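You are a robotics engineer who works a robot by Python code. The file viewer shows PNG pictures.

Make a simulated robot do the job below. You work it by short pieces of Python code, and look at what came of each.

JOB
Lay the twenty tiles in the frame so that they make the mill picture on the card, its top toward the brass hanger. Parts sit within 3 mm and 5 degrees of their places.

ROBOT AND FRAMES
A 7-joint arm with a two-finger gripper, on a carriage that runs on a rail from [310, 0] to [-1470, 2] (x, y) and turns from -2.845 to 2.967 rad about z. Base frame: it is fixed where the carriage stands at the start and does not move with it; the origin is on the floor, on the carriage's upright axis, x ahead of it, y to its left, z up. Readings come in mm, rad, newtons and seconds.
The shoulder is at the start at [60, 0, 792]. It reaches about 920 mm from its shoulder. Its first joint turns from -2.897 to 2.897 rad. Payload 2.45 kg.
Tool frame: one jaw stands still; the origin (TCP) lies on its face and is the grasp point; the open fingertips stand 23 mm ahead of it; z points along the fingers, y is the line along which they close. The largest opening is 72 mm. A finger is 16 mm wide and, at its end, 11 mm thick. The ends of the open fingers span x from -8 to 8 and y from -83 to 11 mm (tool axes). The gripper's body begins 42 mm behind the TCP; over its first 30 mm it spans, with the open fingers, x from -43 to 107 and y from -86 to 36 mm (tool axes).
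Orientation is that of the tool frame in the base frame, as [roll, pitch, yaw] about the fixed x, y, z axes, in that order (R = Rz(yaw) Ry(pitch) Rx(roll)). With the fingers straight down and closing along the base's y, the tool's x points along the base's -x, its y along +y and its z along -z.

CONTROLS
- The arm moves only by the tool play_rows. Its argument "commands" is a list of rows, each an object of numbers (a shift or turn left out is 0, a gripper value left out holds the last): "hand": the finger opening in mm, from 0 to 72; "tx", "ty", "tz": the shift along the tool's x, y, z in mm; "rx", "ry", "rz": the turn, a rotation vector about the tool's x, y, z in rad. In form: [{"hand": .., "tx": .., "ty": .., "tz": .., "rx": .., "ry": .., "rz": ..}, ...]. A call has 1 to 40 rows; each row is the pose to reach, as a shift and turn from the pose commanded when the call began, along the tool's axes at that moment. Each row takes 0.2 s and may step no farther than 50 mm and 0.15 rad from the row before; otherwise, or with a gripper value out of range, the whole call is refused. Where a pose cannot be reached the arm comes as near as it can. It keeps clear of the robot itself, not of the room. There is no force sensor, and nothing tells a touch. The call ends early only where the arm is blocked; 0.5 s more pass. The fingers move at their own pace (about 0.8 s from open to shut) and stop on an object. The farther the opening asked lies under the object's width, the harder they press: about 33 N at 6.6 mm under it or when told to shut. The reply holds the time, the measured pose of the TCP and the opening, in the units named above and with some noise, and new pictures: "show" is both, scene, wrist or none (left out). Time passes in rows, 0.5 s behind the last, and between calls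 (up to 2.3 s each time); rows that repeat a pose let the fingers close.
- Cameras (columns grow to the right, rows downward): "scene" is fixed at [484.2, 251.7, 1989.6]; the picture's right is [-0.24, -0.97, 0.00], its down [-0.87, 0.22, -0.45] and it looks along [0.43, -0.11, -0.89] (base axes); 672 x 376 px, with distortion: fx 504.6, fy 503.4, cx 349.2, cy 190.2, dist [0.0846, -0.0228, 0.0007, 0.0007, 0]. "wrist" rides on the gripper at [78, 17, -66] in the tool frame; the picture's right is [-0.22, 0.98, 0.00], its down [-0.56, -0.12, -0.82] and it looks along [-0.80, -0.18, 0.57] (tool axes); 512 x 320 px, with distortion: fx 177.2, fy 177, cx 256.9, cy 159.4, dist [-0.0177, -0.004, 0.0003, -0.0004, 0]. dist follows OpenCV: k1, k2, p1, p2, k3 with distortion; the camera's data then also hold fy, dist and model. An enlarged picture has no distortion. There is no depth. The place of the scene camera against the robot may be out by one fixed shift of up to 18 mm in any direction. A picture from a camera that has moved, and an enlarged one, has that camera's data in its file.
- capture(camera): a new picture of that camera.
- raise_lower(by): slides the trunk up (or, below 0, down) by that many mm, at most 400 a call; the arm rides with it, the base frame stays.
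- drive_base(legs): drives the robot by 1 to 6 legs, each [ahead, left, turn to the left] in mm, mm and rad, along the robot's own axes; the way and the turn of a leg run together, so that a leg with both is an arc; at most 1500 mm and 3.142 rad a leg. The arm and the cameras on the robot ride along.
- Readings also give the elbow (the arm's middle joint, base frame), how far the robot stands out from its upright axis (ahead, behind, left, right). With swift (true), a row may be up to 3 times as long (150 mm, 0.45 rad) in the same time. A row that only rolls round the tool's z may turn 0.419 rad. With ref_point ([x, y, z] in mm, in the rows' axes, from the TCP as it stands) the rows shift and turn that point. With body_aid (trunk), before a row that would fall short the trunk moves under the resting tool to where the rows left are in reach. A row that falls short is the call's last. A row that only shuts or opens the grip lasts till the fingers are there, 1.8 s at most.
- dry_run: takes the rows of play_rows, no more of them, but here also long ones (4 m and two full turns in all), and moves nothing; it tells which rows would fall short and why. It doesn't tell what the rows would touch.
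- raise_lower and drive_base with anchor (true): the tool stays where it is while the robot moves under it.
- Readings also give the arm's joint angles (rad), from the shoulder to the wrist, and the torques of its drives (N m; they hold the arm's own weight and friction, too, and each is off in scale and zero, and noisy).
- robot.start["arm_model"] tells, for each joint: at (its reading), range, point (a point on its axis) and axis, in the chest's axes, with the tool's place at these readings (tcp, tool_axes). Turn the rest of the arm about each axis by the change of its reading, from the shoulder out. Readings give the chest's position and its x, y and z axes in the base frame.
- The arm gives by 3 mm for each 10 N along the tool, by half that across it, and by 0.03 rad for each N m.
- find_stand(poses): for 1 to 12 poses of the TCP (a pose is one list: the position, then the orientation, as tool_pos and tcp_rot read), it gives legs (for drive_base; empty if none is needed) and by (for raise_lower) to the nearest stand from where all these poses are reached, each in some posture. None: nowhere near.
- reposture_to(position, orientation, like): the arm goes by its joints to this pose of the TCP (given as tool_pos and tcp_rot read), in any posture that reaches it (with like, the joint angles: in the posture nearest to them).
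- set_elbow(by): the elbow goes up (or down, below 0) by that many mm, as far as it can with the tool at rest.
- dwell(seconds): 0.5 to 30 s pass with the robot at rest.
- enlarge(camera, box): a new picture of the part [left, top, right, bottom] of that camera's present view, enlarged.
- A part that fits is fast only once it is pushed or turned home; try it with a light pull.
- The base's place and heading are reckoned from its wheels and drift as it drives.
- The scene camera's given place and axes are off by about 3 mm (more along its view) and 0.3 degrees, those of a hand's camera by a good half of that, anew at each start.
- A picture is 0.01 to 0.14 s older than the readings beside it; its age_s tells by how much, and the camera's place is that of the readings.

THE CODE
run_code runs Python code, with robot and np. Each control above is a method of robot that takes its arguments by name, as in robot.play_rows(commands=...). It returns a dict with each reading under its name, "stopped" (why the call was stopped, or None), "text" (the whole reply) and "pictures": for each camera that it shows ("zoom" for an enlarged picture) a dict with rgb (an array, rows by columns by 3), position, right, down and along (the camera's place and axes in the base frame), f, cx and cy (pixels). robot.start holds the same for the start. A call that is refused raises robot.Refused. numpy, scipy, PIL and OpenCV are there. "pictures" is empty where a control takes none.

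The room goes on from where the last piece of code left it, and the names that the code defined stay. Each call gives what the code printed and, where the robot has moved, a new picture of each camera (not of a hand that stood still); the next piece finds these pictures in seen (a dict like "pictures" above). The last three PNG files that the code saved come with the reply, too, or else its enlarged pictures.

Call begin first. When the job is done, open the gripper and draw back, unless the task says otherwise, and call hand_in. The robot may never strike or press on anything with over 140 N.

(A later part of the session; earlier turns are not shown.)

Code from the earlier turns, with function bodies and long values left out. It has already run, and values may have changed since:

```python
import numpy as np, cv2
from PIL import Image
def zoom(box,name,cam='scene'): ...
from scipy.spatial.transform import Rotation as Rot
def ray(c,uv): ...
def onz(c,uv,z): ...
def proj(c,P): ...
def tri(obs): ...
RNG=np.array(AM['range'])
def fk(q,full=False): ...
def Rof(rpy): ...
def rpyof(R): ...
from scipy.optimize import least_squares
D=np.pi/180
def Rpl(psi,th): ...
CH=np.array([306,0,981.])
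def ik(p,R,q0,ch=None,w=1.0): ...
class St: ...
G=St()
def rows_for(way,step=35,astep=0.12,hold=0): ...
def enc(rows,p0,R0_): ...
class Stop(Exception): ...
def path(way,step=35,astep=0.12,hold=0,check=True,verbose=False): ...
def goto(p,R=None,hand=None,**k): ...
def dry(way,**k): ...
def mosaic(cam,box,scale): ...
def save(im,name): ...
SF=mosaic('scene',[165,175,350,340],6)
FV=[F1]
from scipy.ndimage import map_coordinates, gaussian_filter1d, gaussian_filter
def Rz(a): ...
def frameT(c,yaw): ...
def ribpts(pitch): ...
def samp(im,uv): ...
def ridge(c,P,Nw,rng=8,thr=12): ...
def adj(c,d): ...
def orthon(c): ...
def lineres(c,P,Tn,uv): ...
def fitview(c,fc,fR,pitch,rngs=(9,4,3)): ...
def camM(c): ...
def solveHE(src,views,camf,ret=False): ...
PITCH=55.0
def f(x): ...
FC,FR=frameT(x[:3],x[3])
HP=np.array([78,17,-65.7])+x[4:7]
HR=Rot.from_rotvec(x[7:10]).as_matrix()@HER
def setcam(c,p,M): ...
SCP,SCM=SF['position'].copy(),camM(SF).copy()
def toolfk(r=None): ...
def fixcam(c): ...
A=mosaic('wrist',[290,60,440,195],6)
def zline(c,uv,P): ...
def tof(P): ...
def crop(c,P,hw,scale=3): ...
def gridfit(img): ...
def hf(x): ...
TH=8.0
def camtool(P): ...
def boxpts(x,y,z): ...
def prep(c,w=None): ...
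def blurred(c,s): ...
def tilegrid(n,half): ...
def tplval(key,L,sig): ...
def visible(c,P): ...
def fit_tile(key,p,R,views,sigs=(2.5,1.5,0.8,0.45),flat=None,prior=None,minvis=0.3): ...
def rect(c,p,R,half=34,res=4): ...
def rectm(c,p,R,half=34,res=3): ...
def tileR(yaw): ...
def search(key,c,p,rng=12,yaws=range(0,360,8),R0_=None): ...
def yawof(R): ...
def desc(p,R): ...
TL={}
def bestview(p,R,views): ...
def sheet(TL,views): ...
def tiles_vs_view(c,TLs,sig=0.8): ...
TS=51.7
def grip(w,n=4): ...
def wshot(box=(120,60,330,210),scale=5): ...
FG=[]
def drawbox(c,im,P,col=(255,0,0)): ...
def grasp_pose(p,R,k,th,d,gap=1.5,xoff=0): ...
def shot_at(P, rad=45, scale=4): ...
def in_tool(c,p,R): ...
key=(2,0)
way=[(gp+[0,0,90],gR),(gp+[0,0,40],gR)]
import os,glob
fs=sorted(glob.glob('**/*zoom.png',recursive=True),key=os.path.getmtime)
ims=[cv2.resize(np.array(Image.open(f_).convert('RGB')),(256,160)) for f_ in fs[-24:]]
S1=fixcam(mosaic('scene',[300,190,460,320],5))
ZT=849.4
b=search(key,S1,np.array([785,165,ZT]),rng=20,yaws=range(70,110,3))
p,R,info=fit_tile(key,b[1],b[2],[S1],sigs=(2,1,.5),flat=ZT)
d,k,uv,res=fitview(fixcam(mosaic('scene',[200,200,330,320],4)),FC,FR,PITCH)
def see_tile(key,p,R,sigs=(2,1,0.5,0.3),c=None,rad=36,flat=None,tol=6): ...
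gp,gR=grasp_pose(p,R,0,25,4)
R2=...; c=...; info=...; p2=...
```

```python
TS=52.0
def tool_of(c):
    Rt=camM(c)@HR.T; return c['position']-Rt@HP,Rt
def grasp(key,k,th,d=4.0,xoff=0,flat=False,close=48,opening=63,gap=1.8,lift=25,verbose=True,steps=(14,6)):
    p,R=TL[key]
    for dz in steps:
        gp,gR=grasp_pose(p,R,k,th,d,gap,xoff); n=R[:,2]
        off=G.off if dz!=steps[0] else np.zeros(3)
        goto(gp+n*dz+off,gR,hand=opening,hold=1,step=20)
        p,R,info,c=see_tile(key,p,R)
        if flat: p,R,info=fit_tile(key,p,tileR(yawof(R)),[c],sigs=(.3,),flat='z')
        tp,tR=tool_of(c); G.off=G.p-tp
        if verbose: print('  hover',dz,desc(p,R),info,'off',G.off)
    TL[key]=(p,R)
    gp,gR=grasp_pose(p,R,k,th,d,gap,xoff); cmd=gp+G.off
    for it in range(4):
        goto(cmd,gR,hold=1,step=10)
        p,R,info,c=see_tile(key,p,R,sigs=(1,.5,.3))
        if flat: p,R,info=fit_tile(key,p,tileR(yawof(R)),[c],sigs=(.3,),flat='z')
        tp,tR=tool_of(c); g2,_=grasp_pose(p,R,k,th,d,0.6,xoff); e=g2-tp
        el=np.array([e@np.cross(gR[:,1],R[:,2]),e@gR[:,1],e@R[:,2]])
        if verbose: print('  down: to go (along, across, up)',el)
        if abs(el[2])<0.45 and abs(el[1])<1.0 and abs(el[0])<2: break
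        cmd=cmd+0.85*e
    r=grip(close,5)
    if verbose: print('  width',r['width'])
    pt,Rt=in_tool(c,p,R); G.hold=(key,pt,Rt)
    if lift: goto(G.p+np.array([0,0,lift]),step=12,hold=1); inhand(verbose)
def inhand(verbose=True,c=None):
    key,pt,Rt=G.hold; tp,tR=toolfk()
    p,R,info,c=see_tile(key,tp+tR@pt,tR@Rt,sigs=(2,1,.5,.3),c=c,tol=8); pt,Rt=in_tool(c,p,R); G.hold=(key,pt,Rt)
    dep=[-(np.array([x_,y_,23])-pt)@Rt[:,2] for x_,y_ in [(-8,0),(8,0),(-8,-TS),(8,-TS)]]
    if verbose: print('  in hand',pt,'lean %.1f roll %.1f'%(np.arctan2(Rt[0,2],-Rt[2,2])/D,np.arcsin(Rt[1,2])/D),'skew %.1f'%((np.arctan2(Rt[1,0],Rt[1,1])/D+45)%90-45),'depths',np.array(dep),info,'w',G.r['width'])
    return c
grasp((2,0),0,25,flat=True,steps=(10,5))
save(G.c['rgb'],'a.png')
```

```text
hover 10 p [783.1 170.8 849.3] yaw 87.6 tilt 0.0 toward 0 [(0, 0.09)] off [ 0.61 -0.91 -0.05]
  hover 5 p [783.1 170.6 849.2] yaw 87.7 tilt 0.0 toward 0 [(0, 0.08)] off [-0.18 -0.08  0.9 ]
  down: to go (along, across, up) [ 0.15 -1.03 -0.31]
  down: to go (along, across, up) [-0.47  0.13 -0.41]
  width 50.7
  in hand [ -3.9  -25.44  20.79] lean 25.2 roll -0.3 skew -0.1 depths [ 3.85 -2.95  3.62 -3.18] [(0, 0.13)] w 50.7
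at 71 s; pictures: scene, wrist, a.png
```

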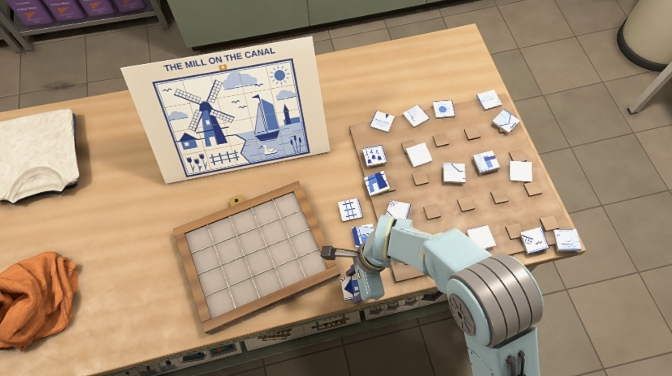

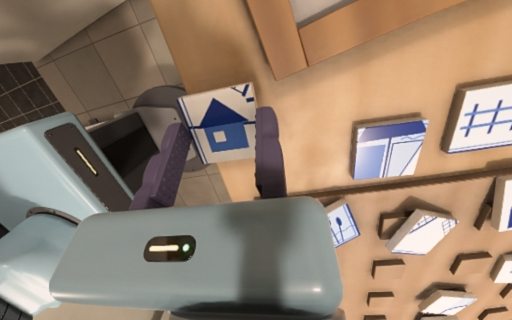

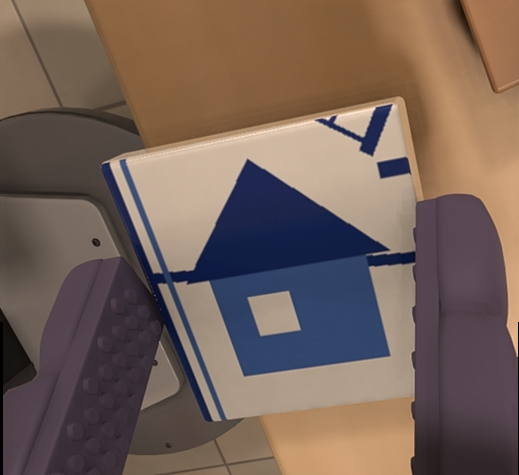

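```python
PL={}   # placed tiles: pose in the base frame
FLOOR=-4.2; RIM=2.0
def cell(key): return FC+FR@[(key[1]-2)*PITCH,(1.5-key[0])*PITCH,0]
def hullmask(c,p,R,grow=1.0):
    m=c['mask'].copy(); h=TS/2+grow
    cv2.fillPoly(m,[cv2.convexHull(np.round(proj(c,p+boxpts((-h,h),(-h,h),(grow*.5,-TH-grow))@R.T)).astype(np.int32))],0); return m
def fit_cam(c,held=None,skip=(),verbose=False):
    prep(c); m=c['mask'] if held is None else hullmask(c,*held,grow=1.5)
    cm=dict(c); cm['mask']=m
    cr=dict(cm)
    for k_,(p_,R_) in PL.items():
        if (p_-c['position'])@c['along']>45: cr['mask']=hullmask(cr,p_,R_,grow=0.5)
    P,Nn=ribpts(PITCH); P=P@FR.T+FC; Nw=Nn@FR.T; Tn=np.cross(Nw,[0,0,1]); d=np.zeros(6)
    for rg,sig in ((4.5,1.5),(3,0.7),(2.5,0.4)):
        a=adj(cr,d); ok=np.ones(len(P),bool)
        for s1 in (-2.5,0,2.5):
            for s2 in (-3,3): ok&=visible(a,P+s1*Nw+s2*Tn)
        idx=np.where(ok)[0]; o=ridge(a,P[idx],Nw[idx],rg) if len(idx) else []
        k=idx[[x for x,y in o]] if o else np.zeros(0,int); uv=np.array([y for x,y in o]).reshape(-1,2)
        items=[]; a=adj(cm,d)
        for key,(p,R) in PL.items():
            if key in skip or (p-c['position'])@c['along']<45: continue
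            L=tilegrid(int(min(48/sig,50)),24.8-sig*.7); Q=p+L@R.T; mm=visible(a,Q); T=tplval(key,L,sig)
            if mm.mean()<.35 or T[mm].std()<.4*T.std(): continue
            im=blurred(c,sig*c['f']/((p-c['position'])@c['along'])*0.9); I=samp(im,proj(a,Q[mm]))
            if I.std()<8 or (I>250).mean()>.9: continue
            B=np.c_[np.ones(len(L)),L[:,0]/25,L[:,1]/25]; B=np.c_[B,B*((T-T.mean())/T.std())[:,None]]
            items.append((im,Q[mm],np.linalg.qr(B[mm])[0],np.linalg.qr(B[mm][:,:3])[0],20*sig/0.4/np.sqrt(len(L)),key))
        def f(d,sep=False):
            a=adj(c,d); o=[lineres(a,P[k],Tn[k],uv)/0.15 if len(k) else np.zeros(0)]
            for im,Q,Qm,Q0_,w,_ in items:
                I=samp(im,proj(a,Q)); o.append((I-Qm@(Qm.T@I))/(I-Q0_@(Q0_.T@I)).std()*(1 if sep else w*1.5))
            if sep: return o
            return np.concatenate(o+[d[:3]/1.0,d[3:]/D/0.12])
        s=least_squares(f,d,x_scale=[1,1,1,.005,.005,.005],loss='soft_l1',f_scale=1.0,max_nfev=15,jac=lambda x:np.stack([(f(x+e)-f(x-e))/(2*e.sum()) for e in np.diag([.05,.05,.05,.0003,.0003,.0003])],1)); d=s.x
    o=f(d,True); a=adj(c,d); setcam(c,a['position'],camM(a))
    q=dict(d=d,nrib=len(k),rib=float(np.median(np.abs(o[0]))*.15) if len(k) else 0,tiles={it[5]:round(float(x.std()),2) for it,x in zip(items,o[1:])})
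    if verbose: print('   cam',d[:3],d[3:]/D,'ribs',q['nrib'],round(q['rib'],2),q['tiles'])
    if np.linalg.norm(d[:3])>4 or q['rib']>0.3 or (q['nrib']<8 and not items): save(c['rgb'],'c.png'); raise Stop('frame fit doubtful %s'%q)
    return q
WB=(95,25,345,200)
def measure(verbose=False):
    key,pt,Rt=G.hold; c=wshot(WB,3.6); inhand(False,c); key,pt,Rt=G.hold
    tp,tR=tool_of(c); fit_cam(c,(tp+tR@pt,tR@Rt),verbose=verbose); tp,tR=tool_of(c); G.c=c
    p,R=tp+tR@pt,tR@Rt; e=(p-cell(key))@FR; rv=Rot.from_matrix(FR.T@R).as_rotvec()
    tips=min(((tp+tR@[x_,y_,23])-FC)[2] for x_ in(-8,8) for y_ in(0,-TS))
    print('  tile off (right, top, height of its top)',e,'turn',rv/D,'tips %.2f'%tips)
    return e,rv,tips,p,R
def hold_pose(p,R):
    key,pt,Rt=G.hold; tR=R@Rt.T; return p-tR@pt,tR
def to_cell(h=16):
    key=G.hold[0]; tp,tR=hold_pose(cell(key)+[0,0,h+TH],FR)
    up=max(G.p[2],tp[2]+45,915)
    way=[(np.r_[G.p[:2],up],G.R),(np.r_[tp[:2],up],tR),(tp,tR,None,15)]
    return path(way,step=30,astep=0.1,hold=1,verbose=True)
def correct(e,rv,p,tgt,gain=0.85,gz=0.85,gr=0.8):
    dR=Rot.from_rotvec(-gr*(FR@rv)).as_matrix(); de=(np.array(tgt)-e)*[gain,gain,gz]
    return goto(p+dR@(G.p-p)+FR@de,dR@G.R,hold=1,step=6)
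to_cell()
e,rv,tips,p,R=measure(True); save(G.c['rgb'],'a.png')
```

```text
at [880.93 448.61 903.74] err [ 1.87  1.69 -0.74] [0.05 0.25 0.21] w 50.7 q [-1.3   1.12 -1.1   1.32  0.74  0.99  2.87]
   cam [-0.14 -0.38  0.26] [-0.01  0.01 -0.02] ribs 12 0.01 {}
  tile off (right, top, height of its top) [-1.35  0.29 23.93] turn [-0.2   0.23  0.28] tips 20.48
at 76 s; pictures: scene, wrist, a.png
```

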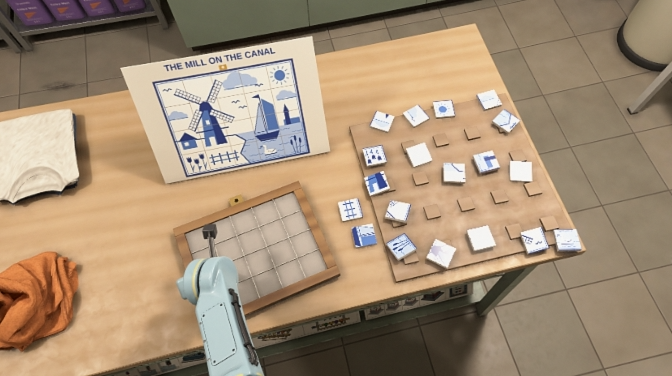

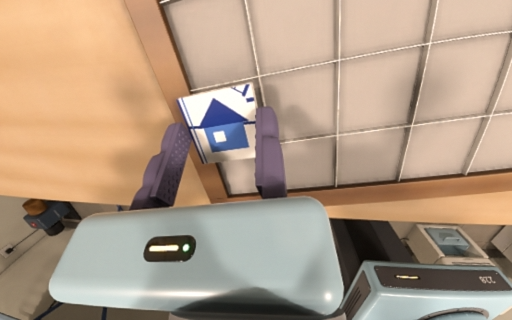

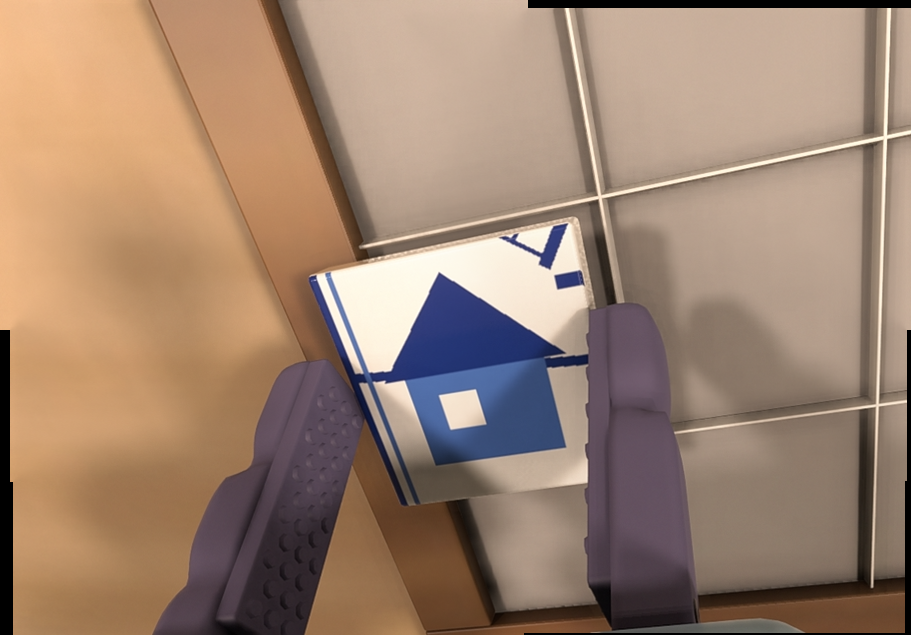

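```python
for (u0,v0) in [(149,110),(149,-110),(-149,110),(-149,-110)]:
    A_=[];b_=[]
    for c in FV+[SF,A]:
        prep(c); s=np.arange(-6,6,.1); Q=np.array([[u0+du,v0+dv,2] for du in np.linspace(-5,5,11) for dv in s])@FR.T+FC
        if not visible(c,Q).all(): continue
        pr=samp(c['red'],proj(c,Q)).reshape(11,-1).mean(0); a=gaussian_filter1d(pr,2)-gaussian_filter1d(pr,12); i=a[10:-10].argmin()+10
        cf=tof(c['position']); A_.append([1,-(cf[1]-v0)/(cf[2]-2)]); b_.append(v0+s[i])
    if len(A_)>2:
        x,*_=np.linalg.lstsq(np.array(A_),np.array(b_),rcond=None); print(u0,v0,'seam v, z',x[0],x[1]+2,np.array(A_)@x-b_)
c=G.c
zz=mosaic('wrist',[170,60,215,110],6); setcam(zz,c['position'],camM(c)); cc=crop(zz,FC+FR@[-137,0,0],90,5); 
for P_,col in [([-137.5,0,0],(255,0,0)),([-137.5,0,-4],(0,255,0)),([-137.5,10,3],(0,0,255)),([-137.5,10,-4],(0,255,0)),([-120,0.5,-4],(0,255,0))]:
    cv2.drawMarker(cc['rgb'],tuple(np.round(proj(cc,FC+FR@P_)[0]).astype(int)),col,cv2.MARKER_CROSS,14,1)
save(cc['rgb'],'a.png')
```

```text
149 110 seam v, z 108.9838539123694 3.4029610317874743 [-0.01  0.    0.    0.  ]
149 -110 seam v, z -109.24256672362041 2.6575203427902334 [-0.01  0.09  0.06 -0.02 -0.08 -0.04]
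-149 110 seam v, z 109.57326103904404 2.110645509605562 [ 0.04  0.01  0.03 -0.07]
-149 -110 seam v, z -109.25467156027113 2.7549942758605104 [-0.05  0.03  0.04 -0.02]
at 76 s; pictures: a.png
```

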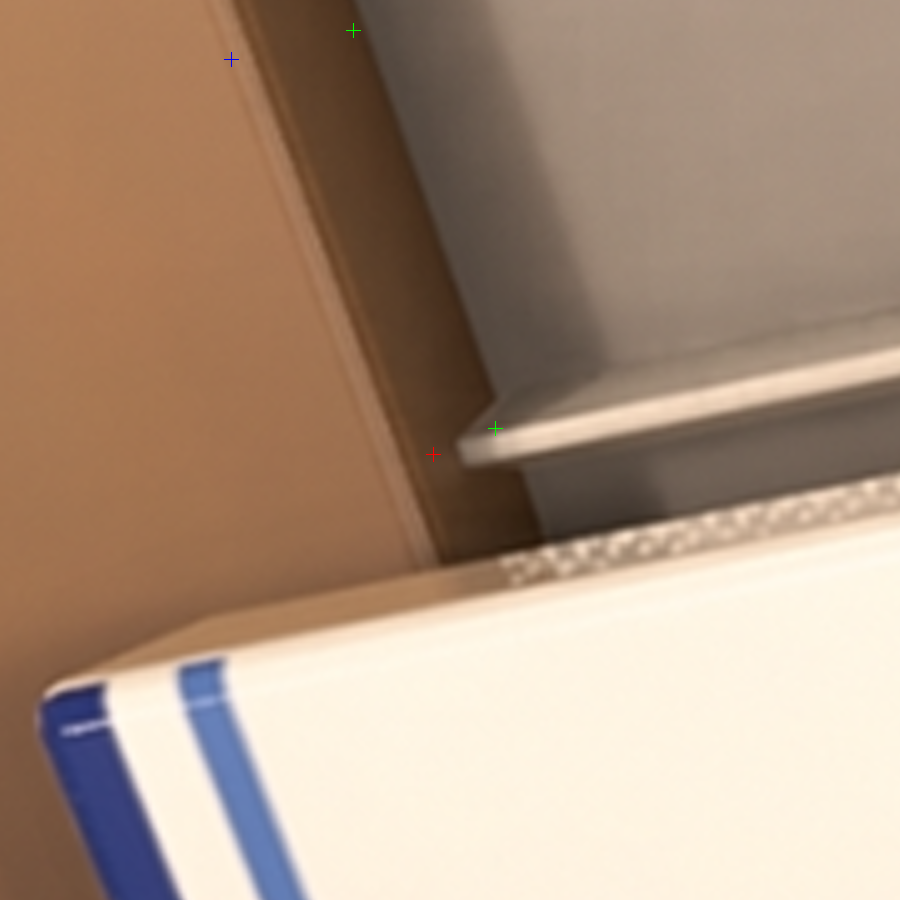

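```python
RIM=4.0; FLOOR=-3.6; SEAT=FLOOR+TH
def frame_box(extra=None):
    p_,R_=toolfk(); c=dict(f=177.2,cx=256.9,cy=159.4); setcam(c,p_+R_@HP,R_@HR)
    P=FC+np.array([[a,b,0] for a in np.linspace(-140,140,15) for b in np.linspace(-112,112,12)])@FR.T
    P=P[(P-c['position'])@c['along']>40]; uv=np.r_[proj(c,P),[[170,75],[275,170]]]
    return [max(40,uv[:,0].min()),max(0,uv[:,1].min()),min(440,uv[:,0].max()),min(200,uv[:,1].max())]
def measure(verbose=False):
    key,pt,Rt=G.hold; c=wshot(frame_box(),3.2); inhand(False,c); key,pt,Rt=G.hold
    tp,tR=tool_of(c); q=fit_cam(c,(tp+tR@pt,tR@Rt),verbose=verbose); tp,tR=tool_of(c); G.c=c
    p,R=tp+tR@pt,tR@Rt; e=(p-cell(key))@FR; rv=Rot.from_matrix(FR.T@R).as_rotvec()
    tips=min(((tp+tR@[x_,y_,23])-FC)[2] for x_ in(-8,8) for y_ in(0,-TS))
    print('  off',e,'turn',rv/D,'tips %.2f'%tips,'| ribs',q['nrib'],'tiles',len(q['tiles']),'fk',q['d'][:3].round(1))
    return e,rv,tips,p,R
def lower(m=None,aim=0.25):
    key=G.hold[0]; e,rv,tips,p,R=measure() if m is None else m
    side=[(key[0],key[1]-1),(key[0],key[1]+1)]
    obst=SEAT if any(k_ in PL or not 0<=k_[1]<5 for k_ in side) else 0
    hov=SEAT+TH+2.0
    for it in range(6):
        correct(e,rv,p,[aim,0,hov],gain=1.0 if it==0 else 0.8,gz=1.0 if it==0 else 0.4); e,rv,tips,p,R=measure()
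        if abs(e[0]-aim)<0.55 and abs(e[1])<0.55 and abs(rv[2])<0.5*D: break
    for it in range(6):
        top=max(obst+0.9+(e[2]-tips),SEAT+0.6)
        correct(e,rv,p,[aim,0,top],gain=0.7,gz=0.9,gr=0.5); e,rv,tips,p,R=measure()
        if abs(e[0]-aim)<0.5 and abs(e[1])<0.5 and abs(rv[2])<0.5*D and e[2]-top<0.7: return True
    return False
ok=lower((e,rv,tips,p,R)); print(ok); save(G.c['rgb'],'a.png')
```

```text
off [ 0.73 -0.12 13.83] turn [ 0.28 -0.07 -0.31] tips 10.37 | ribs 34 tiles 0 fk [ 0.3 -0.5 -0.1]
  off [0.07 1.33 9.55] turn [ 0.3  -0.07 -0.34] tips 6.07 | ribs 27 tiles 0 fk [-0.5  0.4 -0.9]
  off [0.16 0.24 9.25] turn [-0.09  0.01  0.01] tips 5.74 | ribs 27 tiles 0 fk [-0.1  0.3  0.3]
True
at 78 s; pictures: scene, wrist, a.png
```

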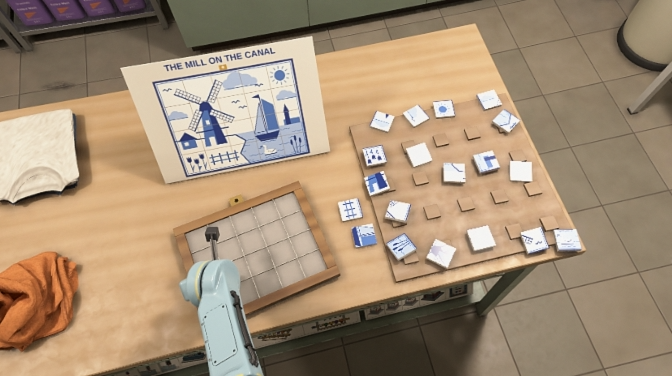

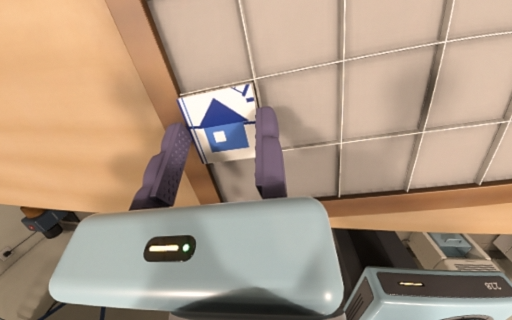

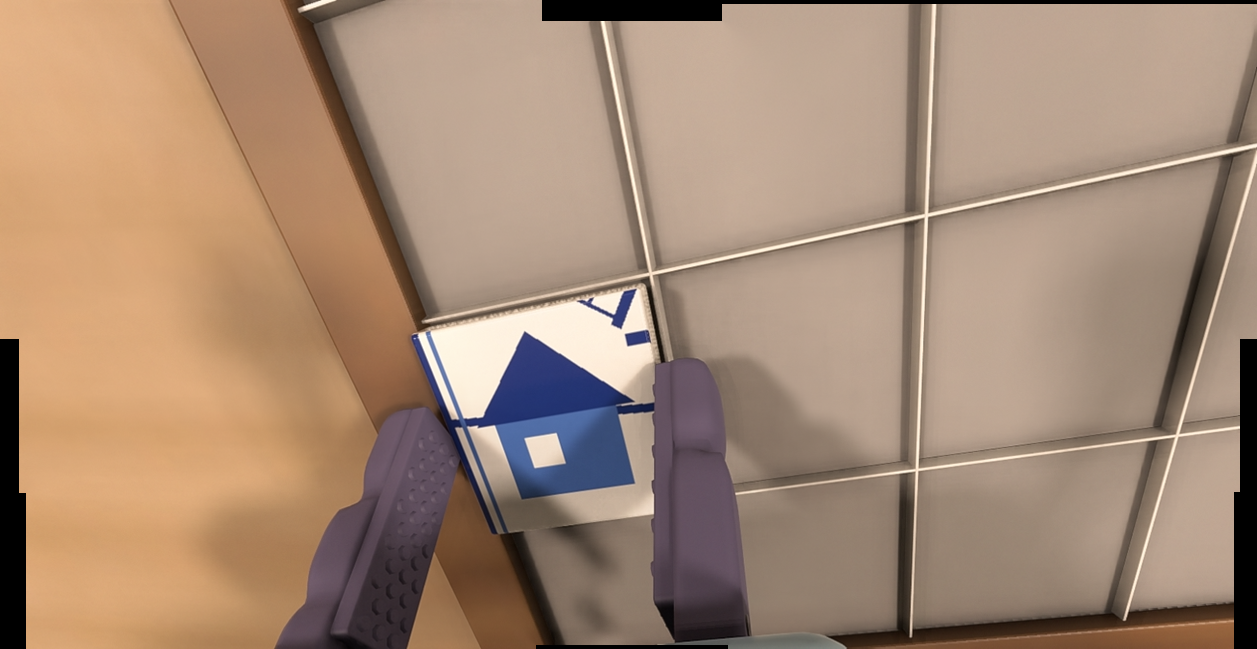

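```python
def check_seat(key,verbose=True,guess=None):
    c=wshot(frame_box(),3.6); G.c=c; p,R=(cell(key)+[0,0,SEAT],FR) if guess is None else guess
    prep(c); PL.pop(key,None); q=fit_cam(c,(p,R))
    p,R,info=fit_tile(key,p,R,[c],sigs=(2,1,.5,.3)); e=(p-cell(key))@FR; rv=Rot.from_matrix(FR.T@R).as_rotvec()/D
    print('  SEAT',key,'off',e,'turn',rv,info,'| ribs',q['nrib'],'tiles',len(q['tiles']))
    good=bool(info) and info[0][1]<0.5 and abs(e[2]-SEAT)<0.9 and np.hypot(rv[0],rv[1])<1.8 and np.abs(e[:2]).max()<1.8
    TL[key]=(p,R)
    if good:
        p,R,info=fit_tile(key,p,tileR(yawof(R)),[c],sigs=(.3,),flat=FC[2]+SEAT); PL[key]=(p,R); TL[key]=(p,R)
    return good
def release():
    key=G.hold[0]; grip(58,4); G.hold=None
    path([(G.p+[0,0,8],G.R,None,8),(G.p+[0,0,22]+FR@[10,-8,0],G.R,68,14)],hold=2)
    return check_seat(key)
print(release()); save(G.c['rgb'],'a.png')
```

```text
SEAT (2, 0) off [-0.72  0.12  4.97] turn [-0.04 -0.19  0.1 ] [(0, 0.18)] | ribs 32 tiles 0
True
at 80 s; pictures: scene, wrist, a.png
```

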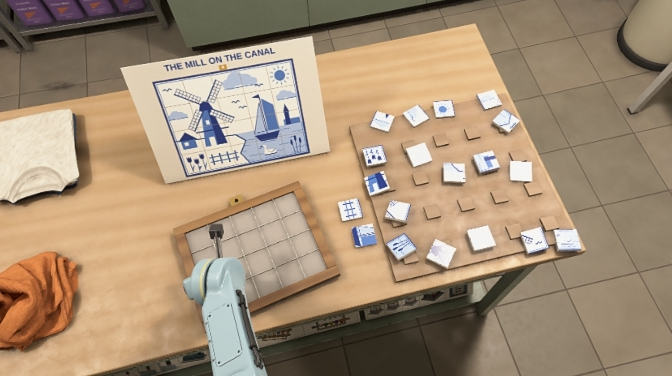

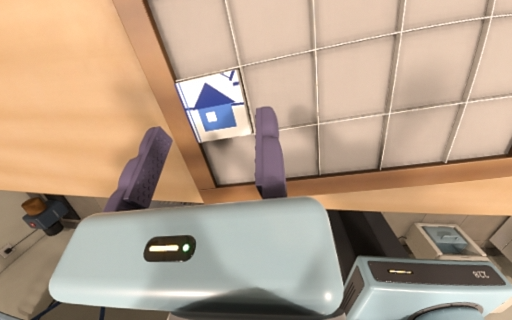

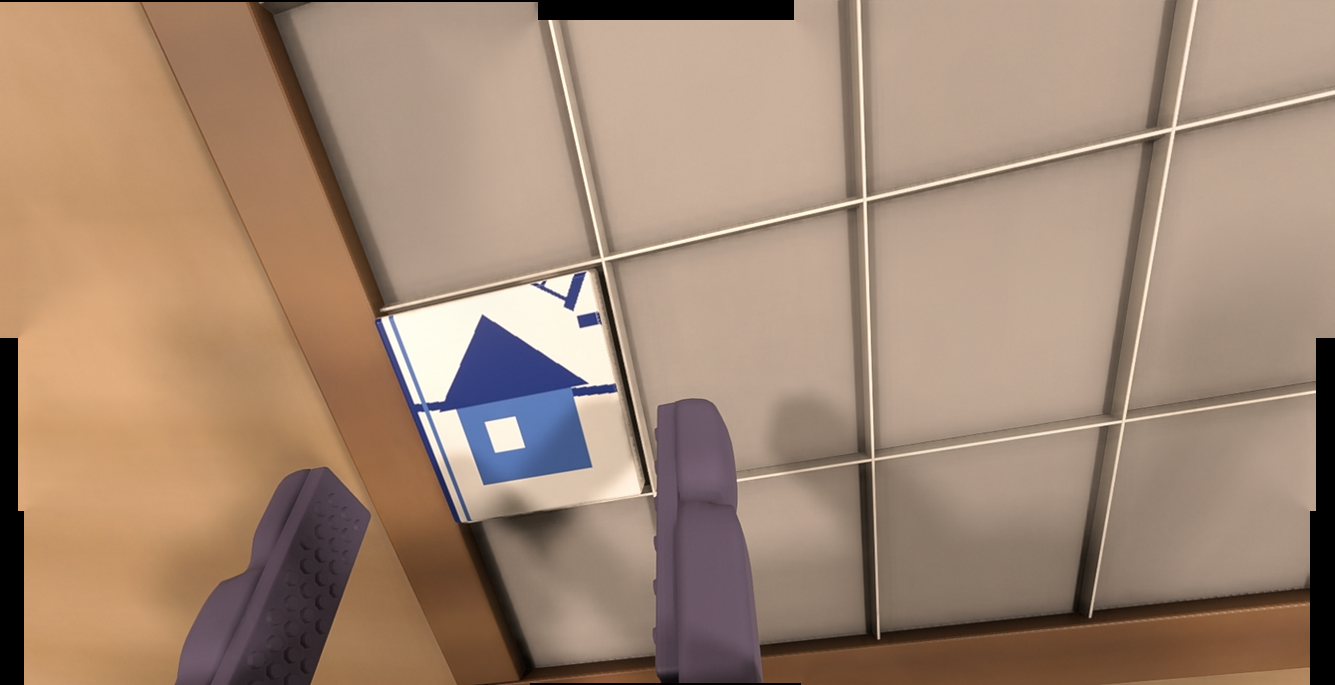

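```python
SEAT=5.0; FLOOR=-3.0
check_seat((2,0))
def head(R): return np.arctan2(R[0,1],-R[1,1])
def arc(p0,R0_,p1,R1,dpsi,n):
    Rm=Rz(-dpsi)@R1; rv=Rot.from_matrix(R0_.T@Rm).as_rotvec()
    return [(p0+(p1-p0)*t,Rz(dpsi*t)@R0_@Rot.from_rotvec(rv*t).as_matrix()) for t in np.arange(1,n+1)/n]
def dry_way(way):
    # turns are unwrapped so that the long way round stays the long way
    rows=[(np.array(w[0],float),w[1],None) for w in way]
    return robot.dry_run(commands=enc(rows,G.p,G.R))['text']
def transit(p,R,up=935,then=(),hand=None,verbose=False,ways=(0,1)):
    p=np.array(p,float); z0=max(G.p[2],up); z1=max(p[2],up)
    d0=(head(R)-head(G.R)+np.pi)%(2*np.pi)-np.pi; msgs=[]
    for iw in ways:
        dpsi=d0 if iw==0 else d0-np.sign(d0)*2*np.pi
        if abs(dpsi)>5.6: continue
        a=np.r_[G.p[:2],z0]; b=np.r_[p[:2],z1]
        n=int(np.clip(max(abs(dpsi)/0.2,np.linalg.norm(b-a)/50,Rot.from_matrix(G.R.T@Rz(-dpsi)@R).magnitude()/0.2),1,32))
        way=[(a,G.R,None,20)]+[(x,y,hand) for x,y in arc(a,G.R,b,R,dpsi,n)]+[(p,R,hand,20)]
        t=dry_way(way+list(then)); msgs.append(t)
        if t.startswith('every row is in reach'):
            r=path(way,step=45,astep=0.11,hold=1); print('  transit %.0f deg, q'%(dpsi/D),np.array(r['joint angles'])); return r
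    raise Stop('no way: '+' || '.join(msgs))
def pick(key,k,th,d=4.0,xoff=0,flat=False,opening=63,up=935,ways=(0,1),**kw):
    p,R=TL[key]
    if flat: R=tileR(yawof(R)); TL[key]=(p,R)
    gp,gR=grasp_pose(p,R,k,th,d,1.8,xoff)
    transit(gp+R[:,2]*32,gR,then=[(gp,gR)],hand=opening,up=up,ways=ways)
    p,R,info,c=see_tile(key,p,R); TL[key]=(p,R) if not flat else (p,tileR(yawof(R)))
    grasp(key,k,th,d,xoff,flat,opening=opening,**kw)
def to_cell(h=14,ways=(0,1)):
    key=G.hold[0]; tp,tR=hold_pose(cell(key)+[0,0,h+TH],FR); return transit(tp,tR,then=[(tp-[0,0,h],tR)],ways=ways)
pick((2,3),0,25,flat=True,opening=60); save(G.c['rgb'],'a.png')
```

```text
SEAT (2, 0) off [-0.71  0.13  4.99] turn [-0.05 -0.21  0.09] [(0, 0.18)] | ribs 34 tiles 0
  transit -103 deg, q [-0.93  1.84 -2.2   1.62  0.43  2.55  3.03]
  hover 14 p [906.8 114.2 852.9] yaw -93.0 tilt 0.0 toward 0 [(0, 0.2)] off [-0.4   1.68 -4.62]
  hover 6 p [906.9 115.  852.7] yaw -93.0 tilt 0.0 toward 0 [(0, 0.17)] off [ 0.59  0.65 -5.15]
  down: to go (along, across, up) [-0.31 -1.33  0.87]
  down: to go (along, across, up) [-0.28 -1.45 -0.28]
  down: to go (along, across, up) [-0.2   0.15  0.89]
  down: to go (along, across, up) [-0.12  0.14  0.88]
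  width 50.8
  in hand [ -4.   -25.41  19.65] lean 24.5 roll 0.3 skew 0.0 depths [ 4.57 -2.07  4.84 -1.8 ] [(0, 0.24)] w 50.8
at 93 s; pictures: scene, wrist, a.png
```

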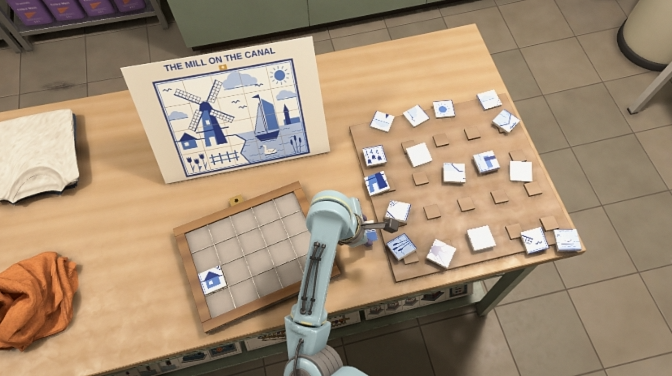

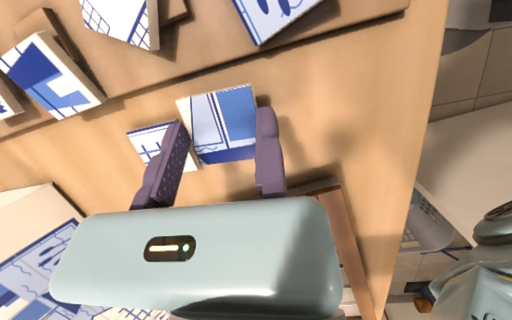

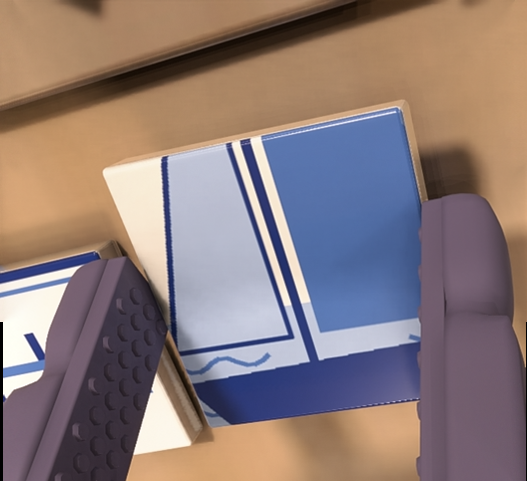

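```python
print(G.r['text']); print(toolfk()[0],G.p)
```

```text
clock: 92.6
tool_pos: [880.9, 119.9, 894.2]
tcp_rot: [-3.14, -0.434, -1.627]
width: 50.8
joint angles: [-0.92, 1.868, -2.204, 1.625, 0.436, 2.571, 3.018]
joint torques: [-0.12, -24.91, -9.06, 2.83, -0.2, -0.37, -0.04]
elbow: [633.4, 297.1, 879.9]
joints allow a turn about the tool's z of: [0.175, -6.283]
trunk travel left (down, up): [-464.0, 126.0]
robot x, y, heading: [303.9, -2.2, 0.006]
stands out: [655.0, 1987.0, 379.0, 219.0]
chest position: [306.9, -0.5, 977.6]
chest axes: [[1.0, 0.0, 0.0], [0.0, 1.0, 0.0], [0.0, 0.0, 1.0]]
[880.42 120.74 897.23] [882.18 120.99 894.03]
at 93 s; pictures: none, as the robot has not moved
```

```python
def upd_chest():
    r=G.r
    if getattr(G,'lastclock',None)==r['clock']: return
    G.lastclock=r['clock']; dz=r['chest position'][2]-CH[2]
    CH[2]+=dz if abs(dz)>1.6 else 0.3*dz
def toolfk(r=None):
    upd_chest(); r=G.r if r is None else r
    p_,R_=fk(np.array(r['joint angles'])); return p_+CH,R_
def fixcam(c):
    if c['cam']=='scene': return setcam(c,SCP,SCM)
    upd_chest(); p_,R_=fk(c['q']); p_=p_+CH; c['fp'],c['fR']=p_,R_
    return setcam(c,p_+R_@HP,R_@HR)
def simulate(q,poses):
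    q=np.array(q,float); out=[]
    for p,R in poses:
        for it in range(12):
            pp,RR,pts,axs=fk(q,True); e=np.r_[p-pp-CH,250*Rot.from_matrix(R@RR.T).as_rotvec()]
            if np.linalg.norm(e)<0.5: break
            J=np.r_[np.cross(axs,pp-pts).T,250*axs.T]; dq=J.T@np.linalg.solve(J@J.T+25*np.eye(6),e); q=q+dq*min(1,0.25/np.abs(dq).max())
        mg=np.minimum(q-RNG[:,0],RNG[:,1]-q); out.append(np.r_[q,mg[[0,1,2,4,5,6]].min(),pts[3][2]+CH[2],np.linalg.norm(e)])
    return np.array(out)
def dense(way,start):
    p0,R0_=G.p,G.R; G.p,G.R=start
    try: return [(a,b) for a,b,_ in rows_for(way,50,0.2)]
    finally: G.p,G.R=p0,R0_
def mkway(p0,R0_,p,R,up,iw,hand=None):
    d0=(head(R)-head(R0_)+np.pi)%(2*np.pi)-np.pi; dpsi=d0 if iw==0 else d0-np.sign(d0)*2*np.pi
    a=np.r_[p0[:2],max(p0[2],up)]; b=np.r_[p[:2],max(p[2],up)]
    n=int(np.clip(max(abs(dpsi)/0.2,np.linalg.norm(b-a)/50,Rot.from_matrix(R0_.T@Rz(-dpsi)@R).magnitude()/0.2),1,32))
    return [(a,R0_,None,20)]+[(x,y,hand) for x,y in arc(a,R0_,b,R,dpsi,n)]+[(p,R,hand,20)],dpsi
def transit(p,R,up=935,then=(),hand=None,ways=(0,1),minmg=0.0):
    p=np.array(p,float); msgs=[]
    for iw in ways:
        way,dpsi=mkway(G.p,G.R,p,R,up,iw,hand)
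        if abs(dpsi)>5.6: continue
        sm=simulate(G.r['joint angles'],dense(way+list(then),(G.p,G.R))); s2=sm[len(sm)//3:]
        msg='way %.0f: margin %.2f elbow %.0f err %.1f'%(dpsi/D,s2[:,7].min(),s2[:,8].min(),sm[-3:,9].max())
        if s2[:,7].min()<minmg: msgs.append(msg); continue
        t=dry_way(way+list(then)); msgs.append(msg+t)
        if t.startswith('every row is in reach'):
            r=path(way,step=45,astep=0.11,hold=1); print('  transit',msg,'q',np.array(r['joint angles']),'elbow',r['elbow']); return r
    raise Stop('no way: '+' || '.join(msgs))
tp,tR=hold_pose(cell((2,3))+[0,0,70],FR)
transit(tp,tR,minmg=-0.3,ways=(0,))
r=robot.set_elbow(by=150); G.r=r; print(r['text'])
```

```text
transit way 103: margin 0.23 elbow 906 err 0.0 q [-1.17  1.65 -2.05  1.63  1.16  2.07  1.92] elbow [557.0, 358.3, 966.7]
clock: 100.1
tool_pos: [910.6, 287.5, 948.3]
tcp_rot: [3.133, -0.429, 0.179]
width: 50.8
joint angles: [-1.265, 1.255, -1.573, 1.627, 1.08, 1.403, 2.159]
joint torques: [-0.1, -23.19, -11.41, -2.66, 0.6, 0.02, -0.02]
elbow: [517.7, 355.2, 1107.2]
trunk travel left (down, up): [-464.0, 126.0]
robot x, y, heading: [303.9, -2.2, 0.006]
stands out: [674.0, 1987.0, 434.0, 219.0]
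chest position: [306.1, -0.1, 981.1]
chest axes: [[1.0, 0.0, -0.0001], [0.0, 1.0, -0.0001], [0.0001, 0.0001, 1.0]]
at 100 s; pictures: scene, wrist
```

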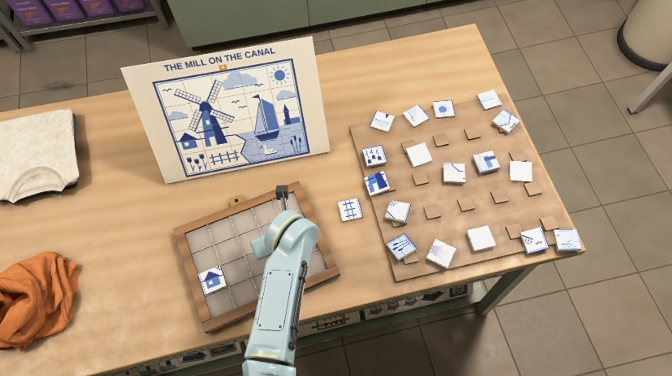

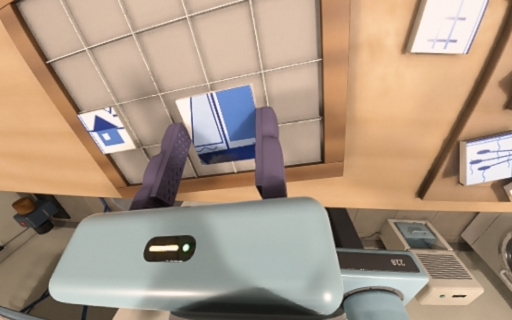

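```python
def put(ways=(0,1),up=935):
    key=G.hold[0]; tp,tR=hold_pose(cell(key)+[0,0,14+TH],FR); transit(tp,tR,then=[(tp-[0,0,14],tR)],ways=ways,up=up)
    ok=lower(aim=0.35 if key[1]==4 else 0.5)
    if not ok: print('not centred, still holding'); save(G.c['rgb'],'a.png'); return False
    good=release(); print('  seated' if good else '  NOT SEATED',key,len(PL)); save(cv2.resize(G.c['rgb'],None,fx=.7,fy=.7,interpolation=cv2.INTER_AREA),'a.png'); return good
put()
```

```text
transit way -0: margin 0.71 elbow 1069 err 0.4 q [-1.26  1.32 -1.52  1.67  1.19  1.34  2.13] elbow [522.7, 363.1, 1080.6]
  off [-0.27 -1.11 20.29] turn [ 2.02  0.73 -0.46] tips 16.18 | ribs 38 tiles 1 fk [-0.   0.1 -0. ]
  off [ 1.21  0.05 16.44] turn [-0.69 -0.33 -0.17] tips 11.69 | ribs 37 tiles 1 fk [ 0.4 -0.2  0.1]
  off [ 0.54  0.29 16.26] turn [0.   0.09 0.29] tips 11.72 | ribs 38 tiles 1 fk [ 0.3 -0.4  0.1]
  off [0.49 0.17 5.53] turn [0.74 0.33 0.07] tips 1.20 | ribs 36 tiles 1 fk [0.1 0.2 0.3]
  SEAT (2, 3) off [0.18 0.47 4.74] turn [0.46 0.47 0.05] [(0, 0.26)] | ribs 34 tiles 1
  seated (2, 3) 2
at 106 s; pictures: scene, wrist, a.png
```

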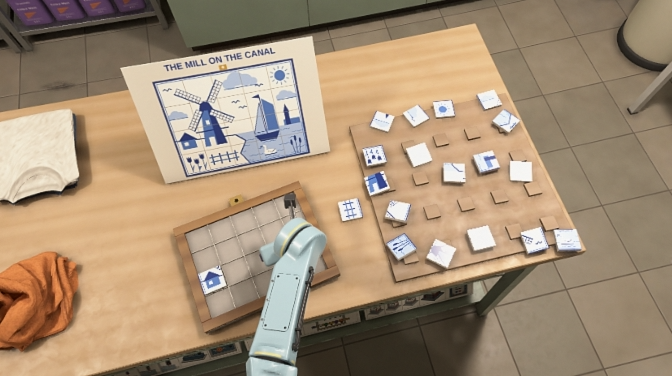

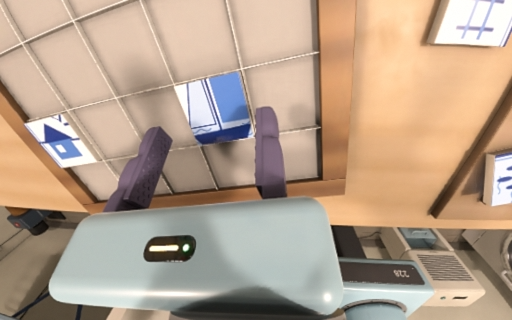

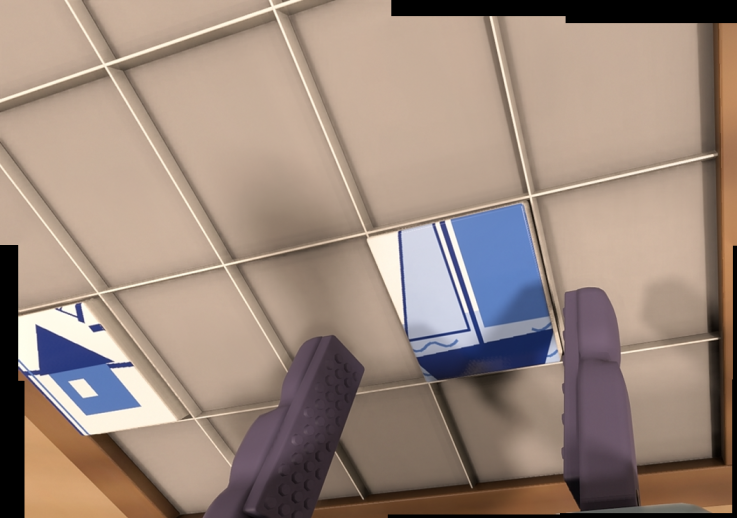

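```python
def resync():
    G.p,G.R=toolfk(); u,s_,vt=np.linalg.svd(G.R); G.R=u@vt
p_,R_=toolfk(); print(p_-G.p,Rot.from_matrix(R_@G.R.T).as_rotvec()/D)
if Rot.from_matrix(R_@G.R.T).magnitude()>0.6*D: resync()
pick((3,1),0,25,flat=True)
put()
def ortho(c,z,x=(740,1260),y=(-400,120),res=2):
    X,Y=np.meshgrid(np.arange(x[1],x[0],-1/res),np.arange(y[1],y[0],-1/res),indexing='ij'); uv=proj(c,np.c_[X.ravel(),Y.ravel(),np.full(X.size,z)]).astype(np.float32).reshape(*X.shape,2)
    return cv2.remap(c['rgb'],uv[...,0],uv[...,1],cv2.INTER_LINEAR)
SB=fixcam(mosaic('scene',[340,80,595,290],4.5)); save(ortho(SB,860),'b.png')
```

```text
[ 0.39 -0.26 -0.54] [ 0.17  0.06 -0.32]
  transit way 79: margin 0.94 elbow 1135 err 0.3 q [-0.48  1.08 -0.9   1.19  0.71  1.7   0.57] elbow [707.6, 142.9, 1150.8]
  hover 14 p [981.3 128.7 850.3] yaw 89.1 tilt 0.0 toward 0 [(0, 0.11)] off [-0.99  0.5  -1.07]
  hover 6 p [981.1 129.  849.7] yaw 89.0 tilt 0.0 toward 0 [(0, 0.1)] off [-0.19  0.43 -1.54]
  down: to go (along, across, up) [ 1.19 -0.73 -0.15]
  width 50.8
  in hand [ -5.02 -25.3   19.95] lean 24.7 roll -0.0 skew 0.3 depths [ 4.04 -2.65  3.99 -2.7 ] [(0, 0.12)] w 50.8
  transit way -79: margin 0.59 elbow 1063 err 0.4 q [-1.49  1.35 -1.56  1.66  1.13  1.34  2.4 ] elbow [437.5, 392.0, 1071.0]
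  off [-0.76  0.6  23.36] turn [ 0.39 -0.38 -0.17] tips 19.22 | ribs 11 tiles 2 fk [-0.3  0.7  0.4]
  off [ 0.48  0.01 14.19] turn [-0.2  -0.03 -0.09] tips 9.94 | ribs 8 tiles 2 fk [0.2 0.3 0.5]
  off [ 1.1  -0.48  6.65] turn [-0.24 -0.07 -0.08] tips 2.43 | ribs 12 tiles 1 fk [ 0.4 -0.2  1.1]
  off [ 0.98 -0.77  6.45] turn [ 0.26 -0.31  0.42] tips 2.31 | ribs 13 tiles 2 fk [ 0.1 -0.3  0.3]
  off [1.06 0.03 5.86] turn [0.06 0.1  0.1 ] tips 1.53 | ribs 13 tiles 1 fk [ 0.1 -0.3  1.1]
  off [ 0.89 -0.41  5.52] turn [0.3  0.09 0.08] tips 1.23 | ribs 11 tiles 1 fk [ 0.3 -0.9  0.7]
  SEAT (3, 1) off [ 0.22 -0.65  5.15] turn [ 0.12 -0.26 -0.03] [(0, 0.22)] | ribs 16 tiles 2
  seated (3, 1) 3
at 126 s; pictures: scene, wrist, a.png, b.png
```

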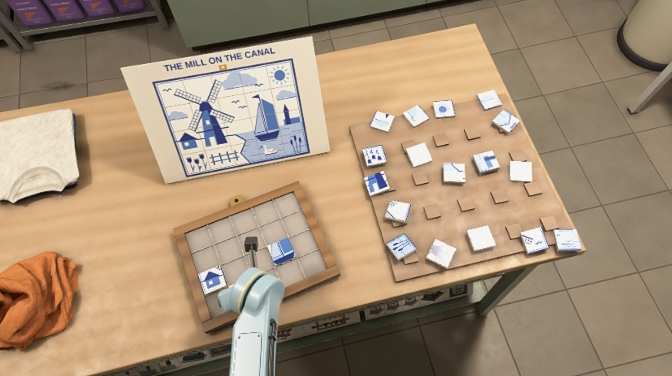

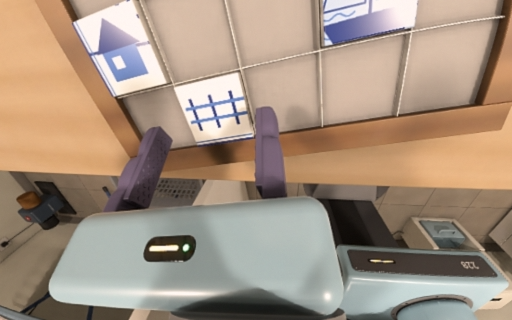

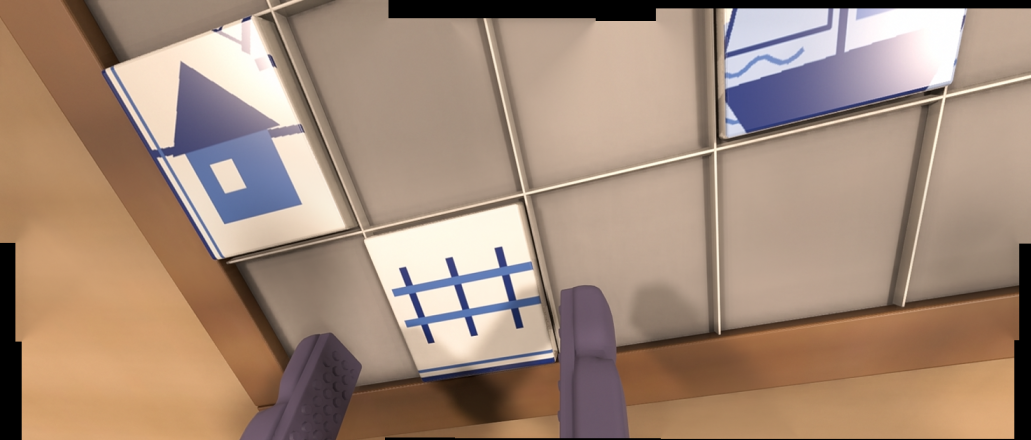

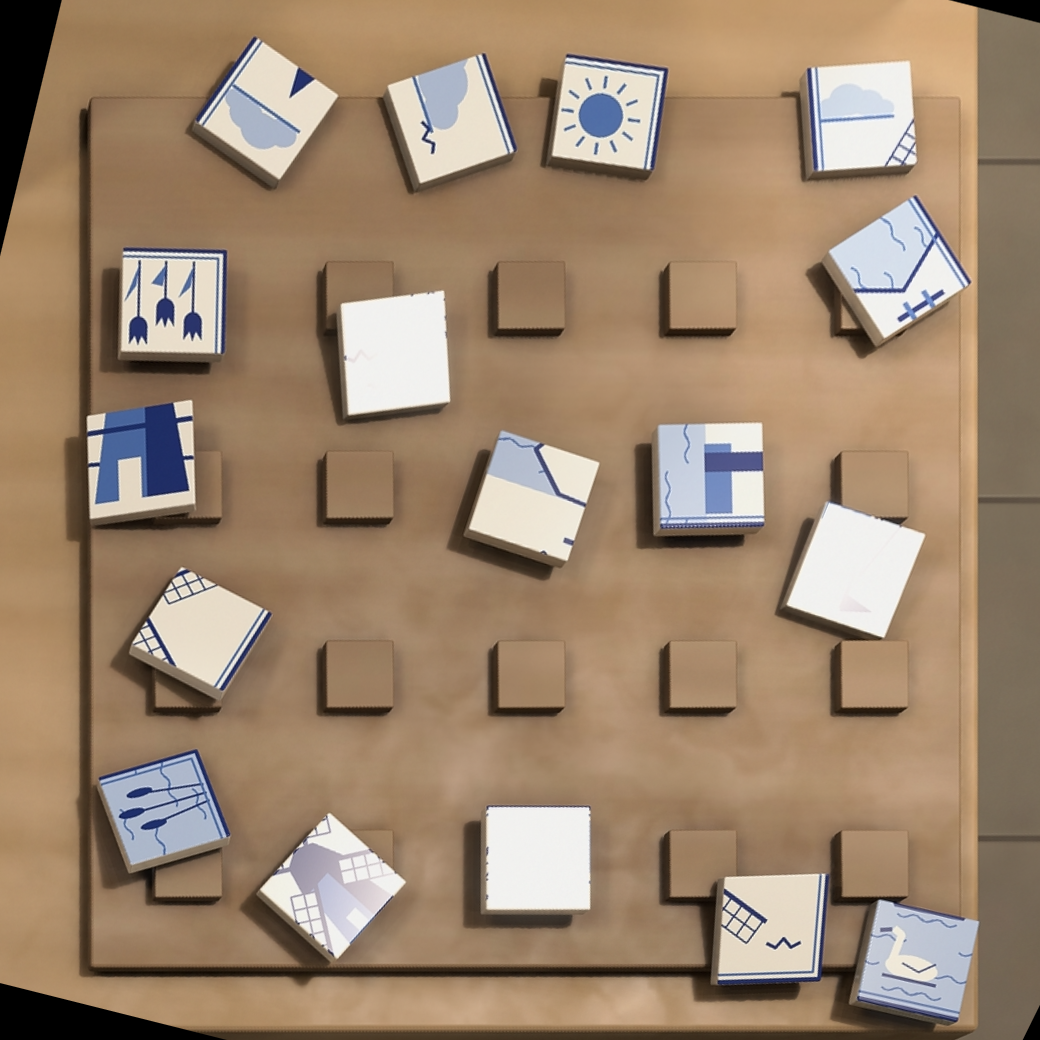

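```python
PX=[828,923,1017.5,1112.5]; PY=[26,-59.8,-145.5,-231.2,-317]
def obstacles(skip=None):
    I=np.eye(3); O=[('table',np.array([1100,300,841.5-20]),I,np.array([352,678,20])),('board',np.array([997.5,-145.3,846.7]),I,np.array([218.5,219,5.1])),('frame',FC+[0,0,-7],FR,np.array([159,132,12]))]
    O+=[('block%d%d'%(i,j),np.array([x,y,856]),I,np.array([17,17,4.2])) for i,x in enumerate(PX) for j,y in enumerate(PY)]
    O+=[(str(k),p-R[:,2]*4,R,np.array([26,26,4])) for k,(p,R) in TL.items() if k!=skip]
    return O
def gpts(w):
    F=np.array([[x,y,z] for z,ym in [(23,11),(18,12),(12,13.5),(5,14),(-5,16),(-20,18),(-42,18)] for x in np.linspace(-8,8,5) for y in np.linspace(0,ym,4)])
    Bd=np.array([[x,y,z] for x in(-22,0,22) for y in np.linspace(-86,36,13) for z in(-42,-70)]+[[43*np.cos(a),43*np.sin(a)-5,z] for a in np.arange(0,6.3,.5) for z in(-68,-90)]+[[x,y,z] for x in(75,107) for y in(0,36) for z in(-42,-72)])
    return dict(fixed=F,moving=F*[1,-1,1]-[0,w,0],body=Bd)
def clearance(gp,gR,w,skip):
    out={}
    for nm,Pn in gpts(w).items():
        W=gp+Pn@gR.T; best=(99,'')
        for on,c_,R_,h in obstacles(skip):
            q=np.abs((W-c_)@R_)-h; dd=(np.linalg.norm(np.maximum(q,0),axis=1)+np.minimum(q.max(1),0)).min()
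            if dd<best[0]: best=(round(float(dd),1),on)
        out[nm]=best
    return out
TL[(3,4)]=fit_tile((3,4),*TL[(3,4)],[SB,FG[0],FG[2]],sigs=(2,1,.5))[:2]; print(desc(*TL[(3,4)]))
PLAN={(1,1):(0,25),(0,2):(0,25),(3,4):(0,25),(0,1):(0,25),(2,1):(0,25),(0,0):(0,25),(3,3):(0,25),(2,2):(0,10),(2,4):(0,25),(1,3):(0,10),(1,2):(0,8),(3,0):(2,25),(3,2):(2,36),(1,4):(2,43),(0,3):(1,43),(0,4):(0,44)}
for key,(k,th) in PLAN.items():
    gp,gR=grasp_pose(*TL[key],k,th,4,1.8); W=gp-gR[:,2]*181.6
    print(key,'head %.0f'%(head(gR)/D),'reach %.0f'%np.linalg.norm(W-CH-[60,0,0]),clearance(gp,gR,61,key))
```

```text
p [855.6  38.8 865.7] yaw 106.0 tilt 15.0 toward 16
(1, 1) head 48 reach 439 {'fixed': (3.4, 'block01'), 'moving': (12.1, 'board'), 'body': (47.5, '(0, 2)')}
(0, 2) head -1 reach 431 {'fixed': (10.3, 'board'), 'moving': (13.4, 'board'), 'body': (57.6, '(0, 0)')}
(3, 4) head 106 reach 587 {'fixed': (-0.0, 'board'), 'moving': (10.2, 'block00'), 'body': (27.2, '(0, 1)')}
(0, 1) head -122 reach 648 {'fixed': (8.8, 'block10'), 'moving': (3.1, 'board'), 'body': (26.2, '(2, 1)')}
(2, 1) head 1 reach 589 {'fixed': (9.6, 'block20'), 'moving': (8.3, 'board'), 'body': (57.3, 'board')}
(0, 0) head -178 reach 524 {'fixed': (8.6, 'board'), 'moving': (6.0, '(3, 3)'), 'body': (60.9, '(0, 2)')}
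(3, 3) head -12 reach 483 {'fixed': (7.6, 'board'), 'moving': (3.4, '(0, 0)'), 'body': (54.5, '(0, 0)')}
(2, 2) head 162 reach 701 {'fixed': (9.4, 'block22'), 'moving': (11.8, 'board'), 'body': (56.7, '(2, 4)')}
(2, 4) head -89 reach 645 {'fixed': (10.4, 'block23'), 'moving': (12.5, 'board'), 'body': (51.3, '(2, 2)')}
(1, 3) head 161 reach 687 {'fixed': (10.8, 'board'), 'moving': (8.4, 'board'), 'body': (60.4, '(2, 4)')}
(1, 2) head -173 reach 706 {'fixed': (9.6, 'block31'), 'moving': (9.6, 'block32'), 'body': (57.4, '(0, 1)')}
(3, 0) head -1 reach 662 {'fixed': (4.9, 'block30'), 'moving': (12.4, 'board'), 'body': (45.5, '(2, 1)')}
(3, 2) head -58 reach 716 {'fixed': (7.7, 'block34'), 'moving': (12.8, 'board'), 'body': (49.3, 'block24')}
(1, 4) head -35 reach 718 {'fixed': (3.9, 'board'), 'moving': (10.4, 'board'), 'body': (30.2, '(3, 0)')}
(0, 3) head 18 reach 739 {'fixed': (4.1, 'board'), 'moving': (4.2, 'board'), 'body': (33.8, 'block31')}
(0, 4) head -8 reach 727 {'fixed': (4.1, 'board'), 'moving': (4.3, 'board'), 'body': (34.8, 'block33')}
at 126 s; pictures: none, as the robot has not moved
```

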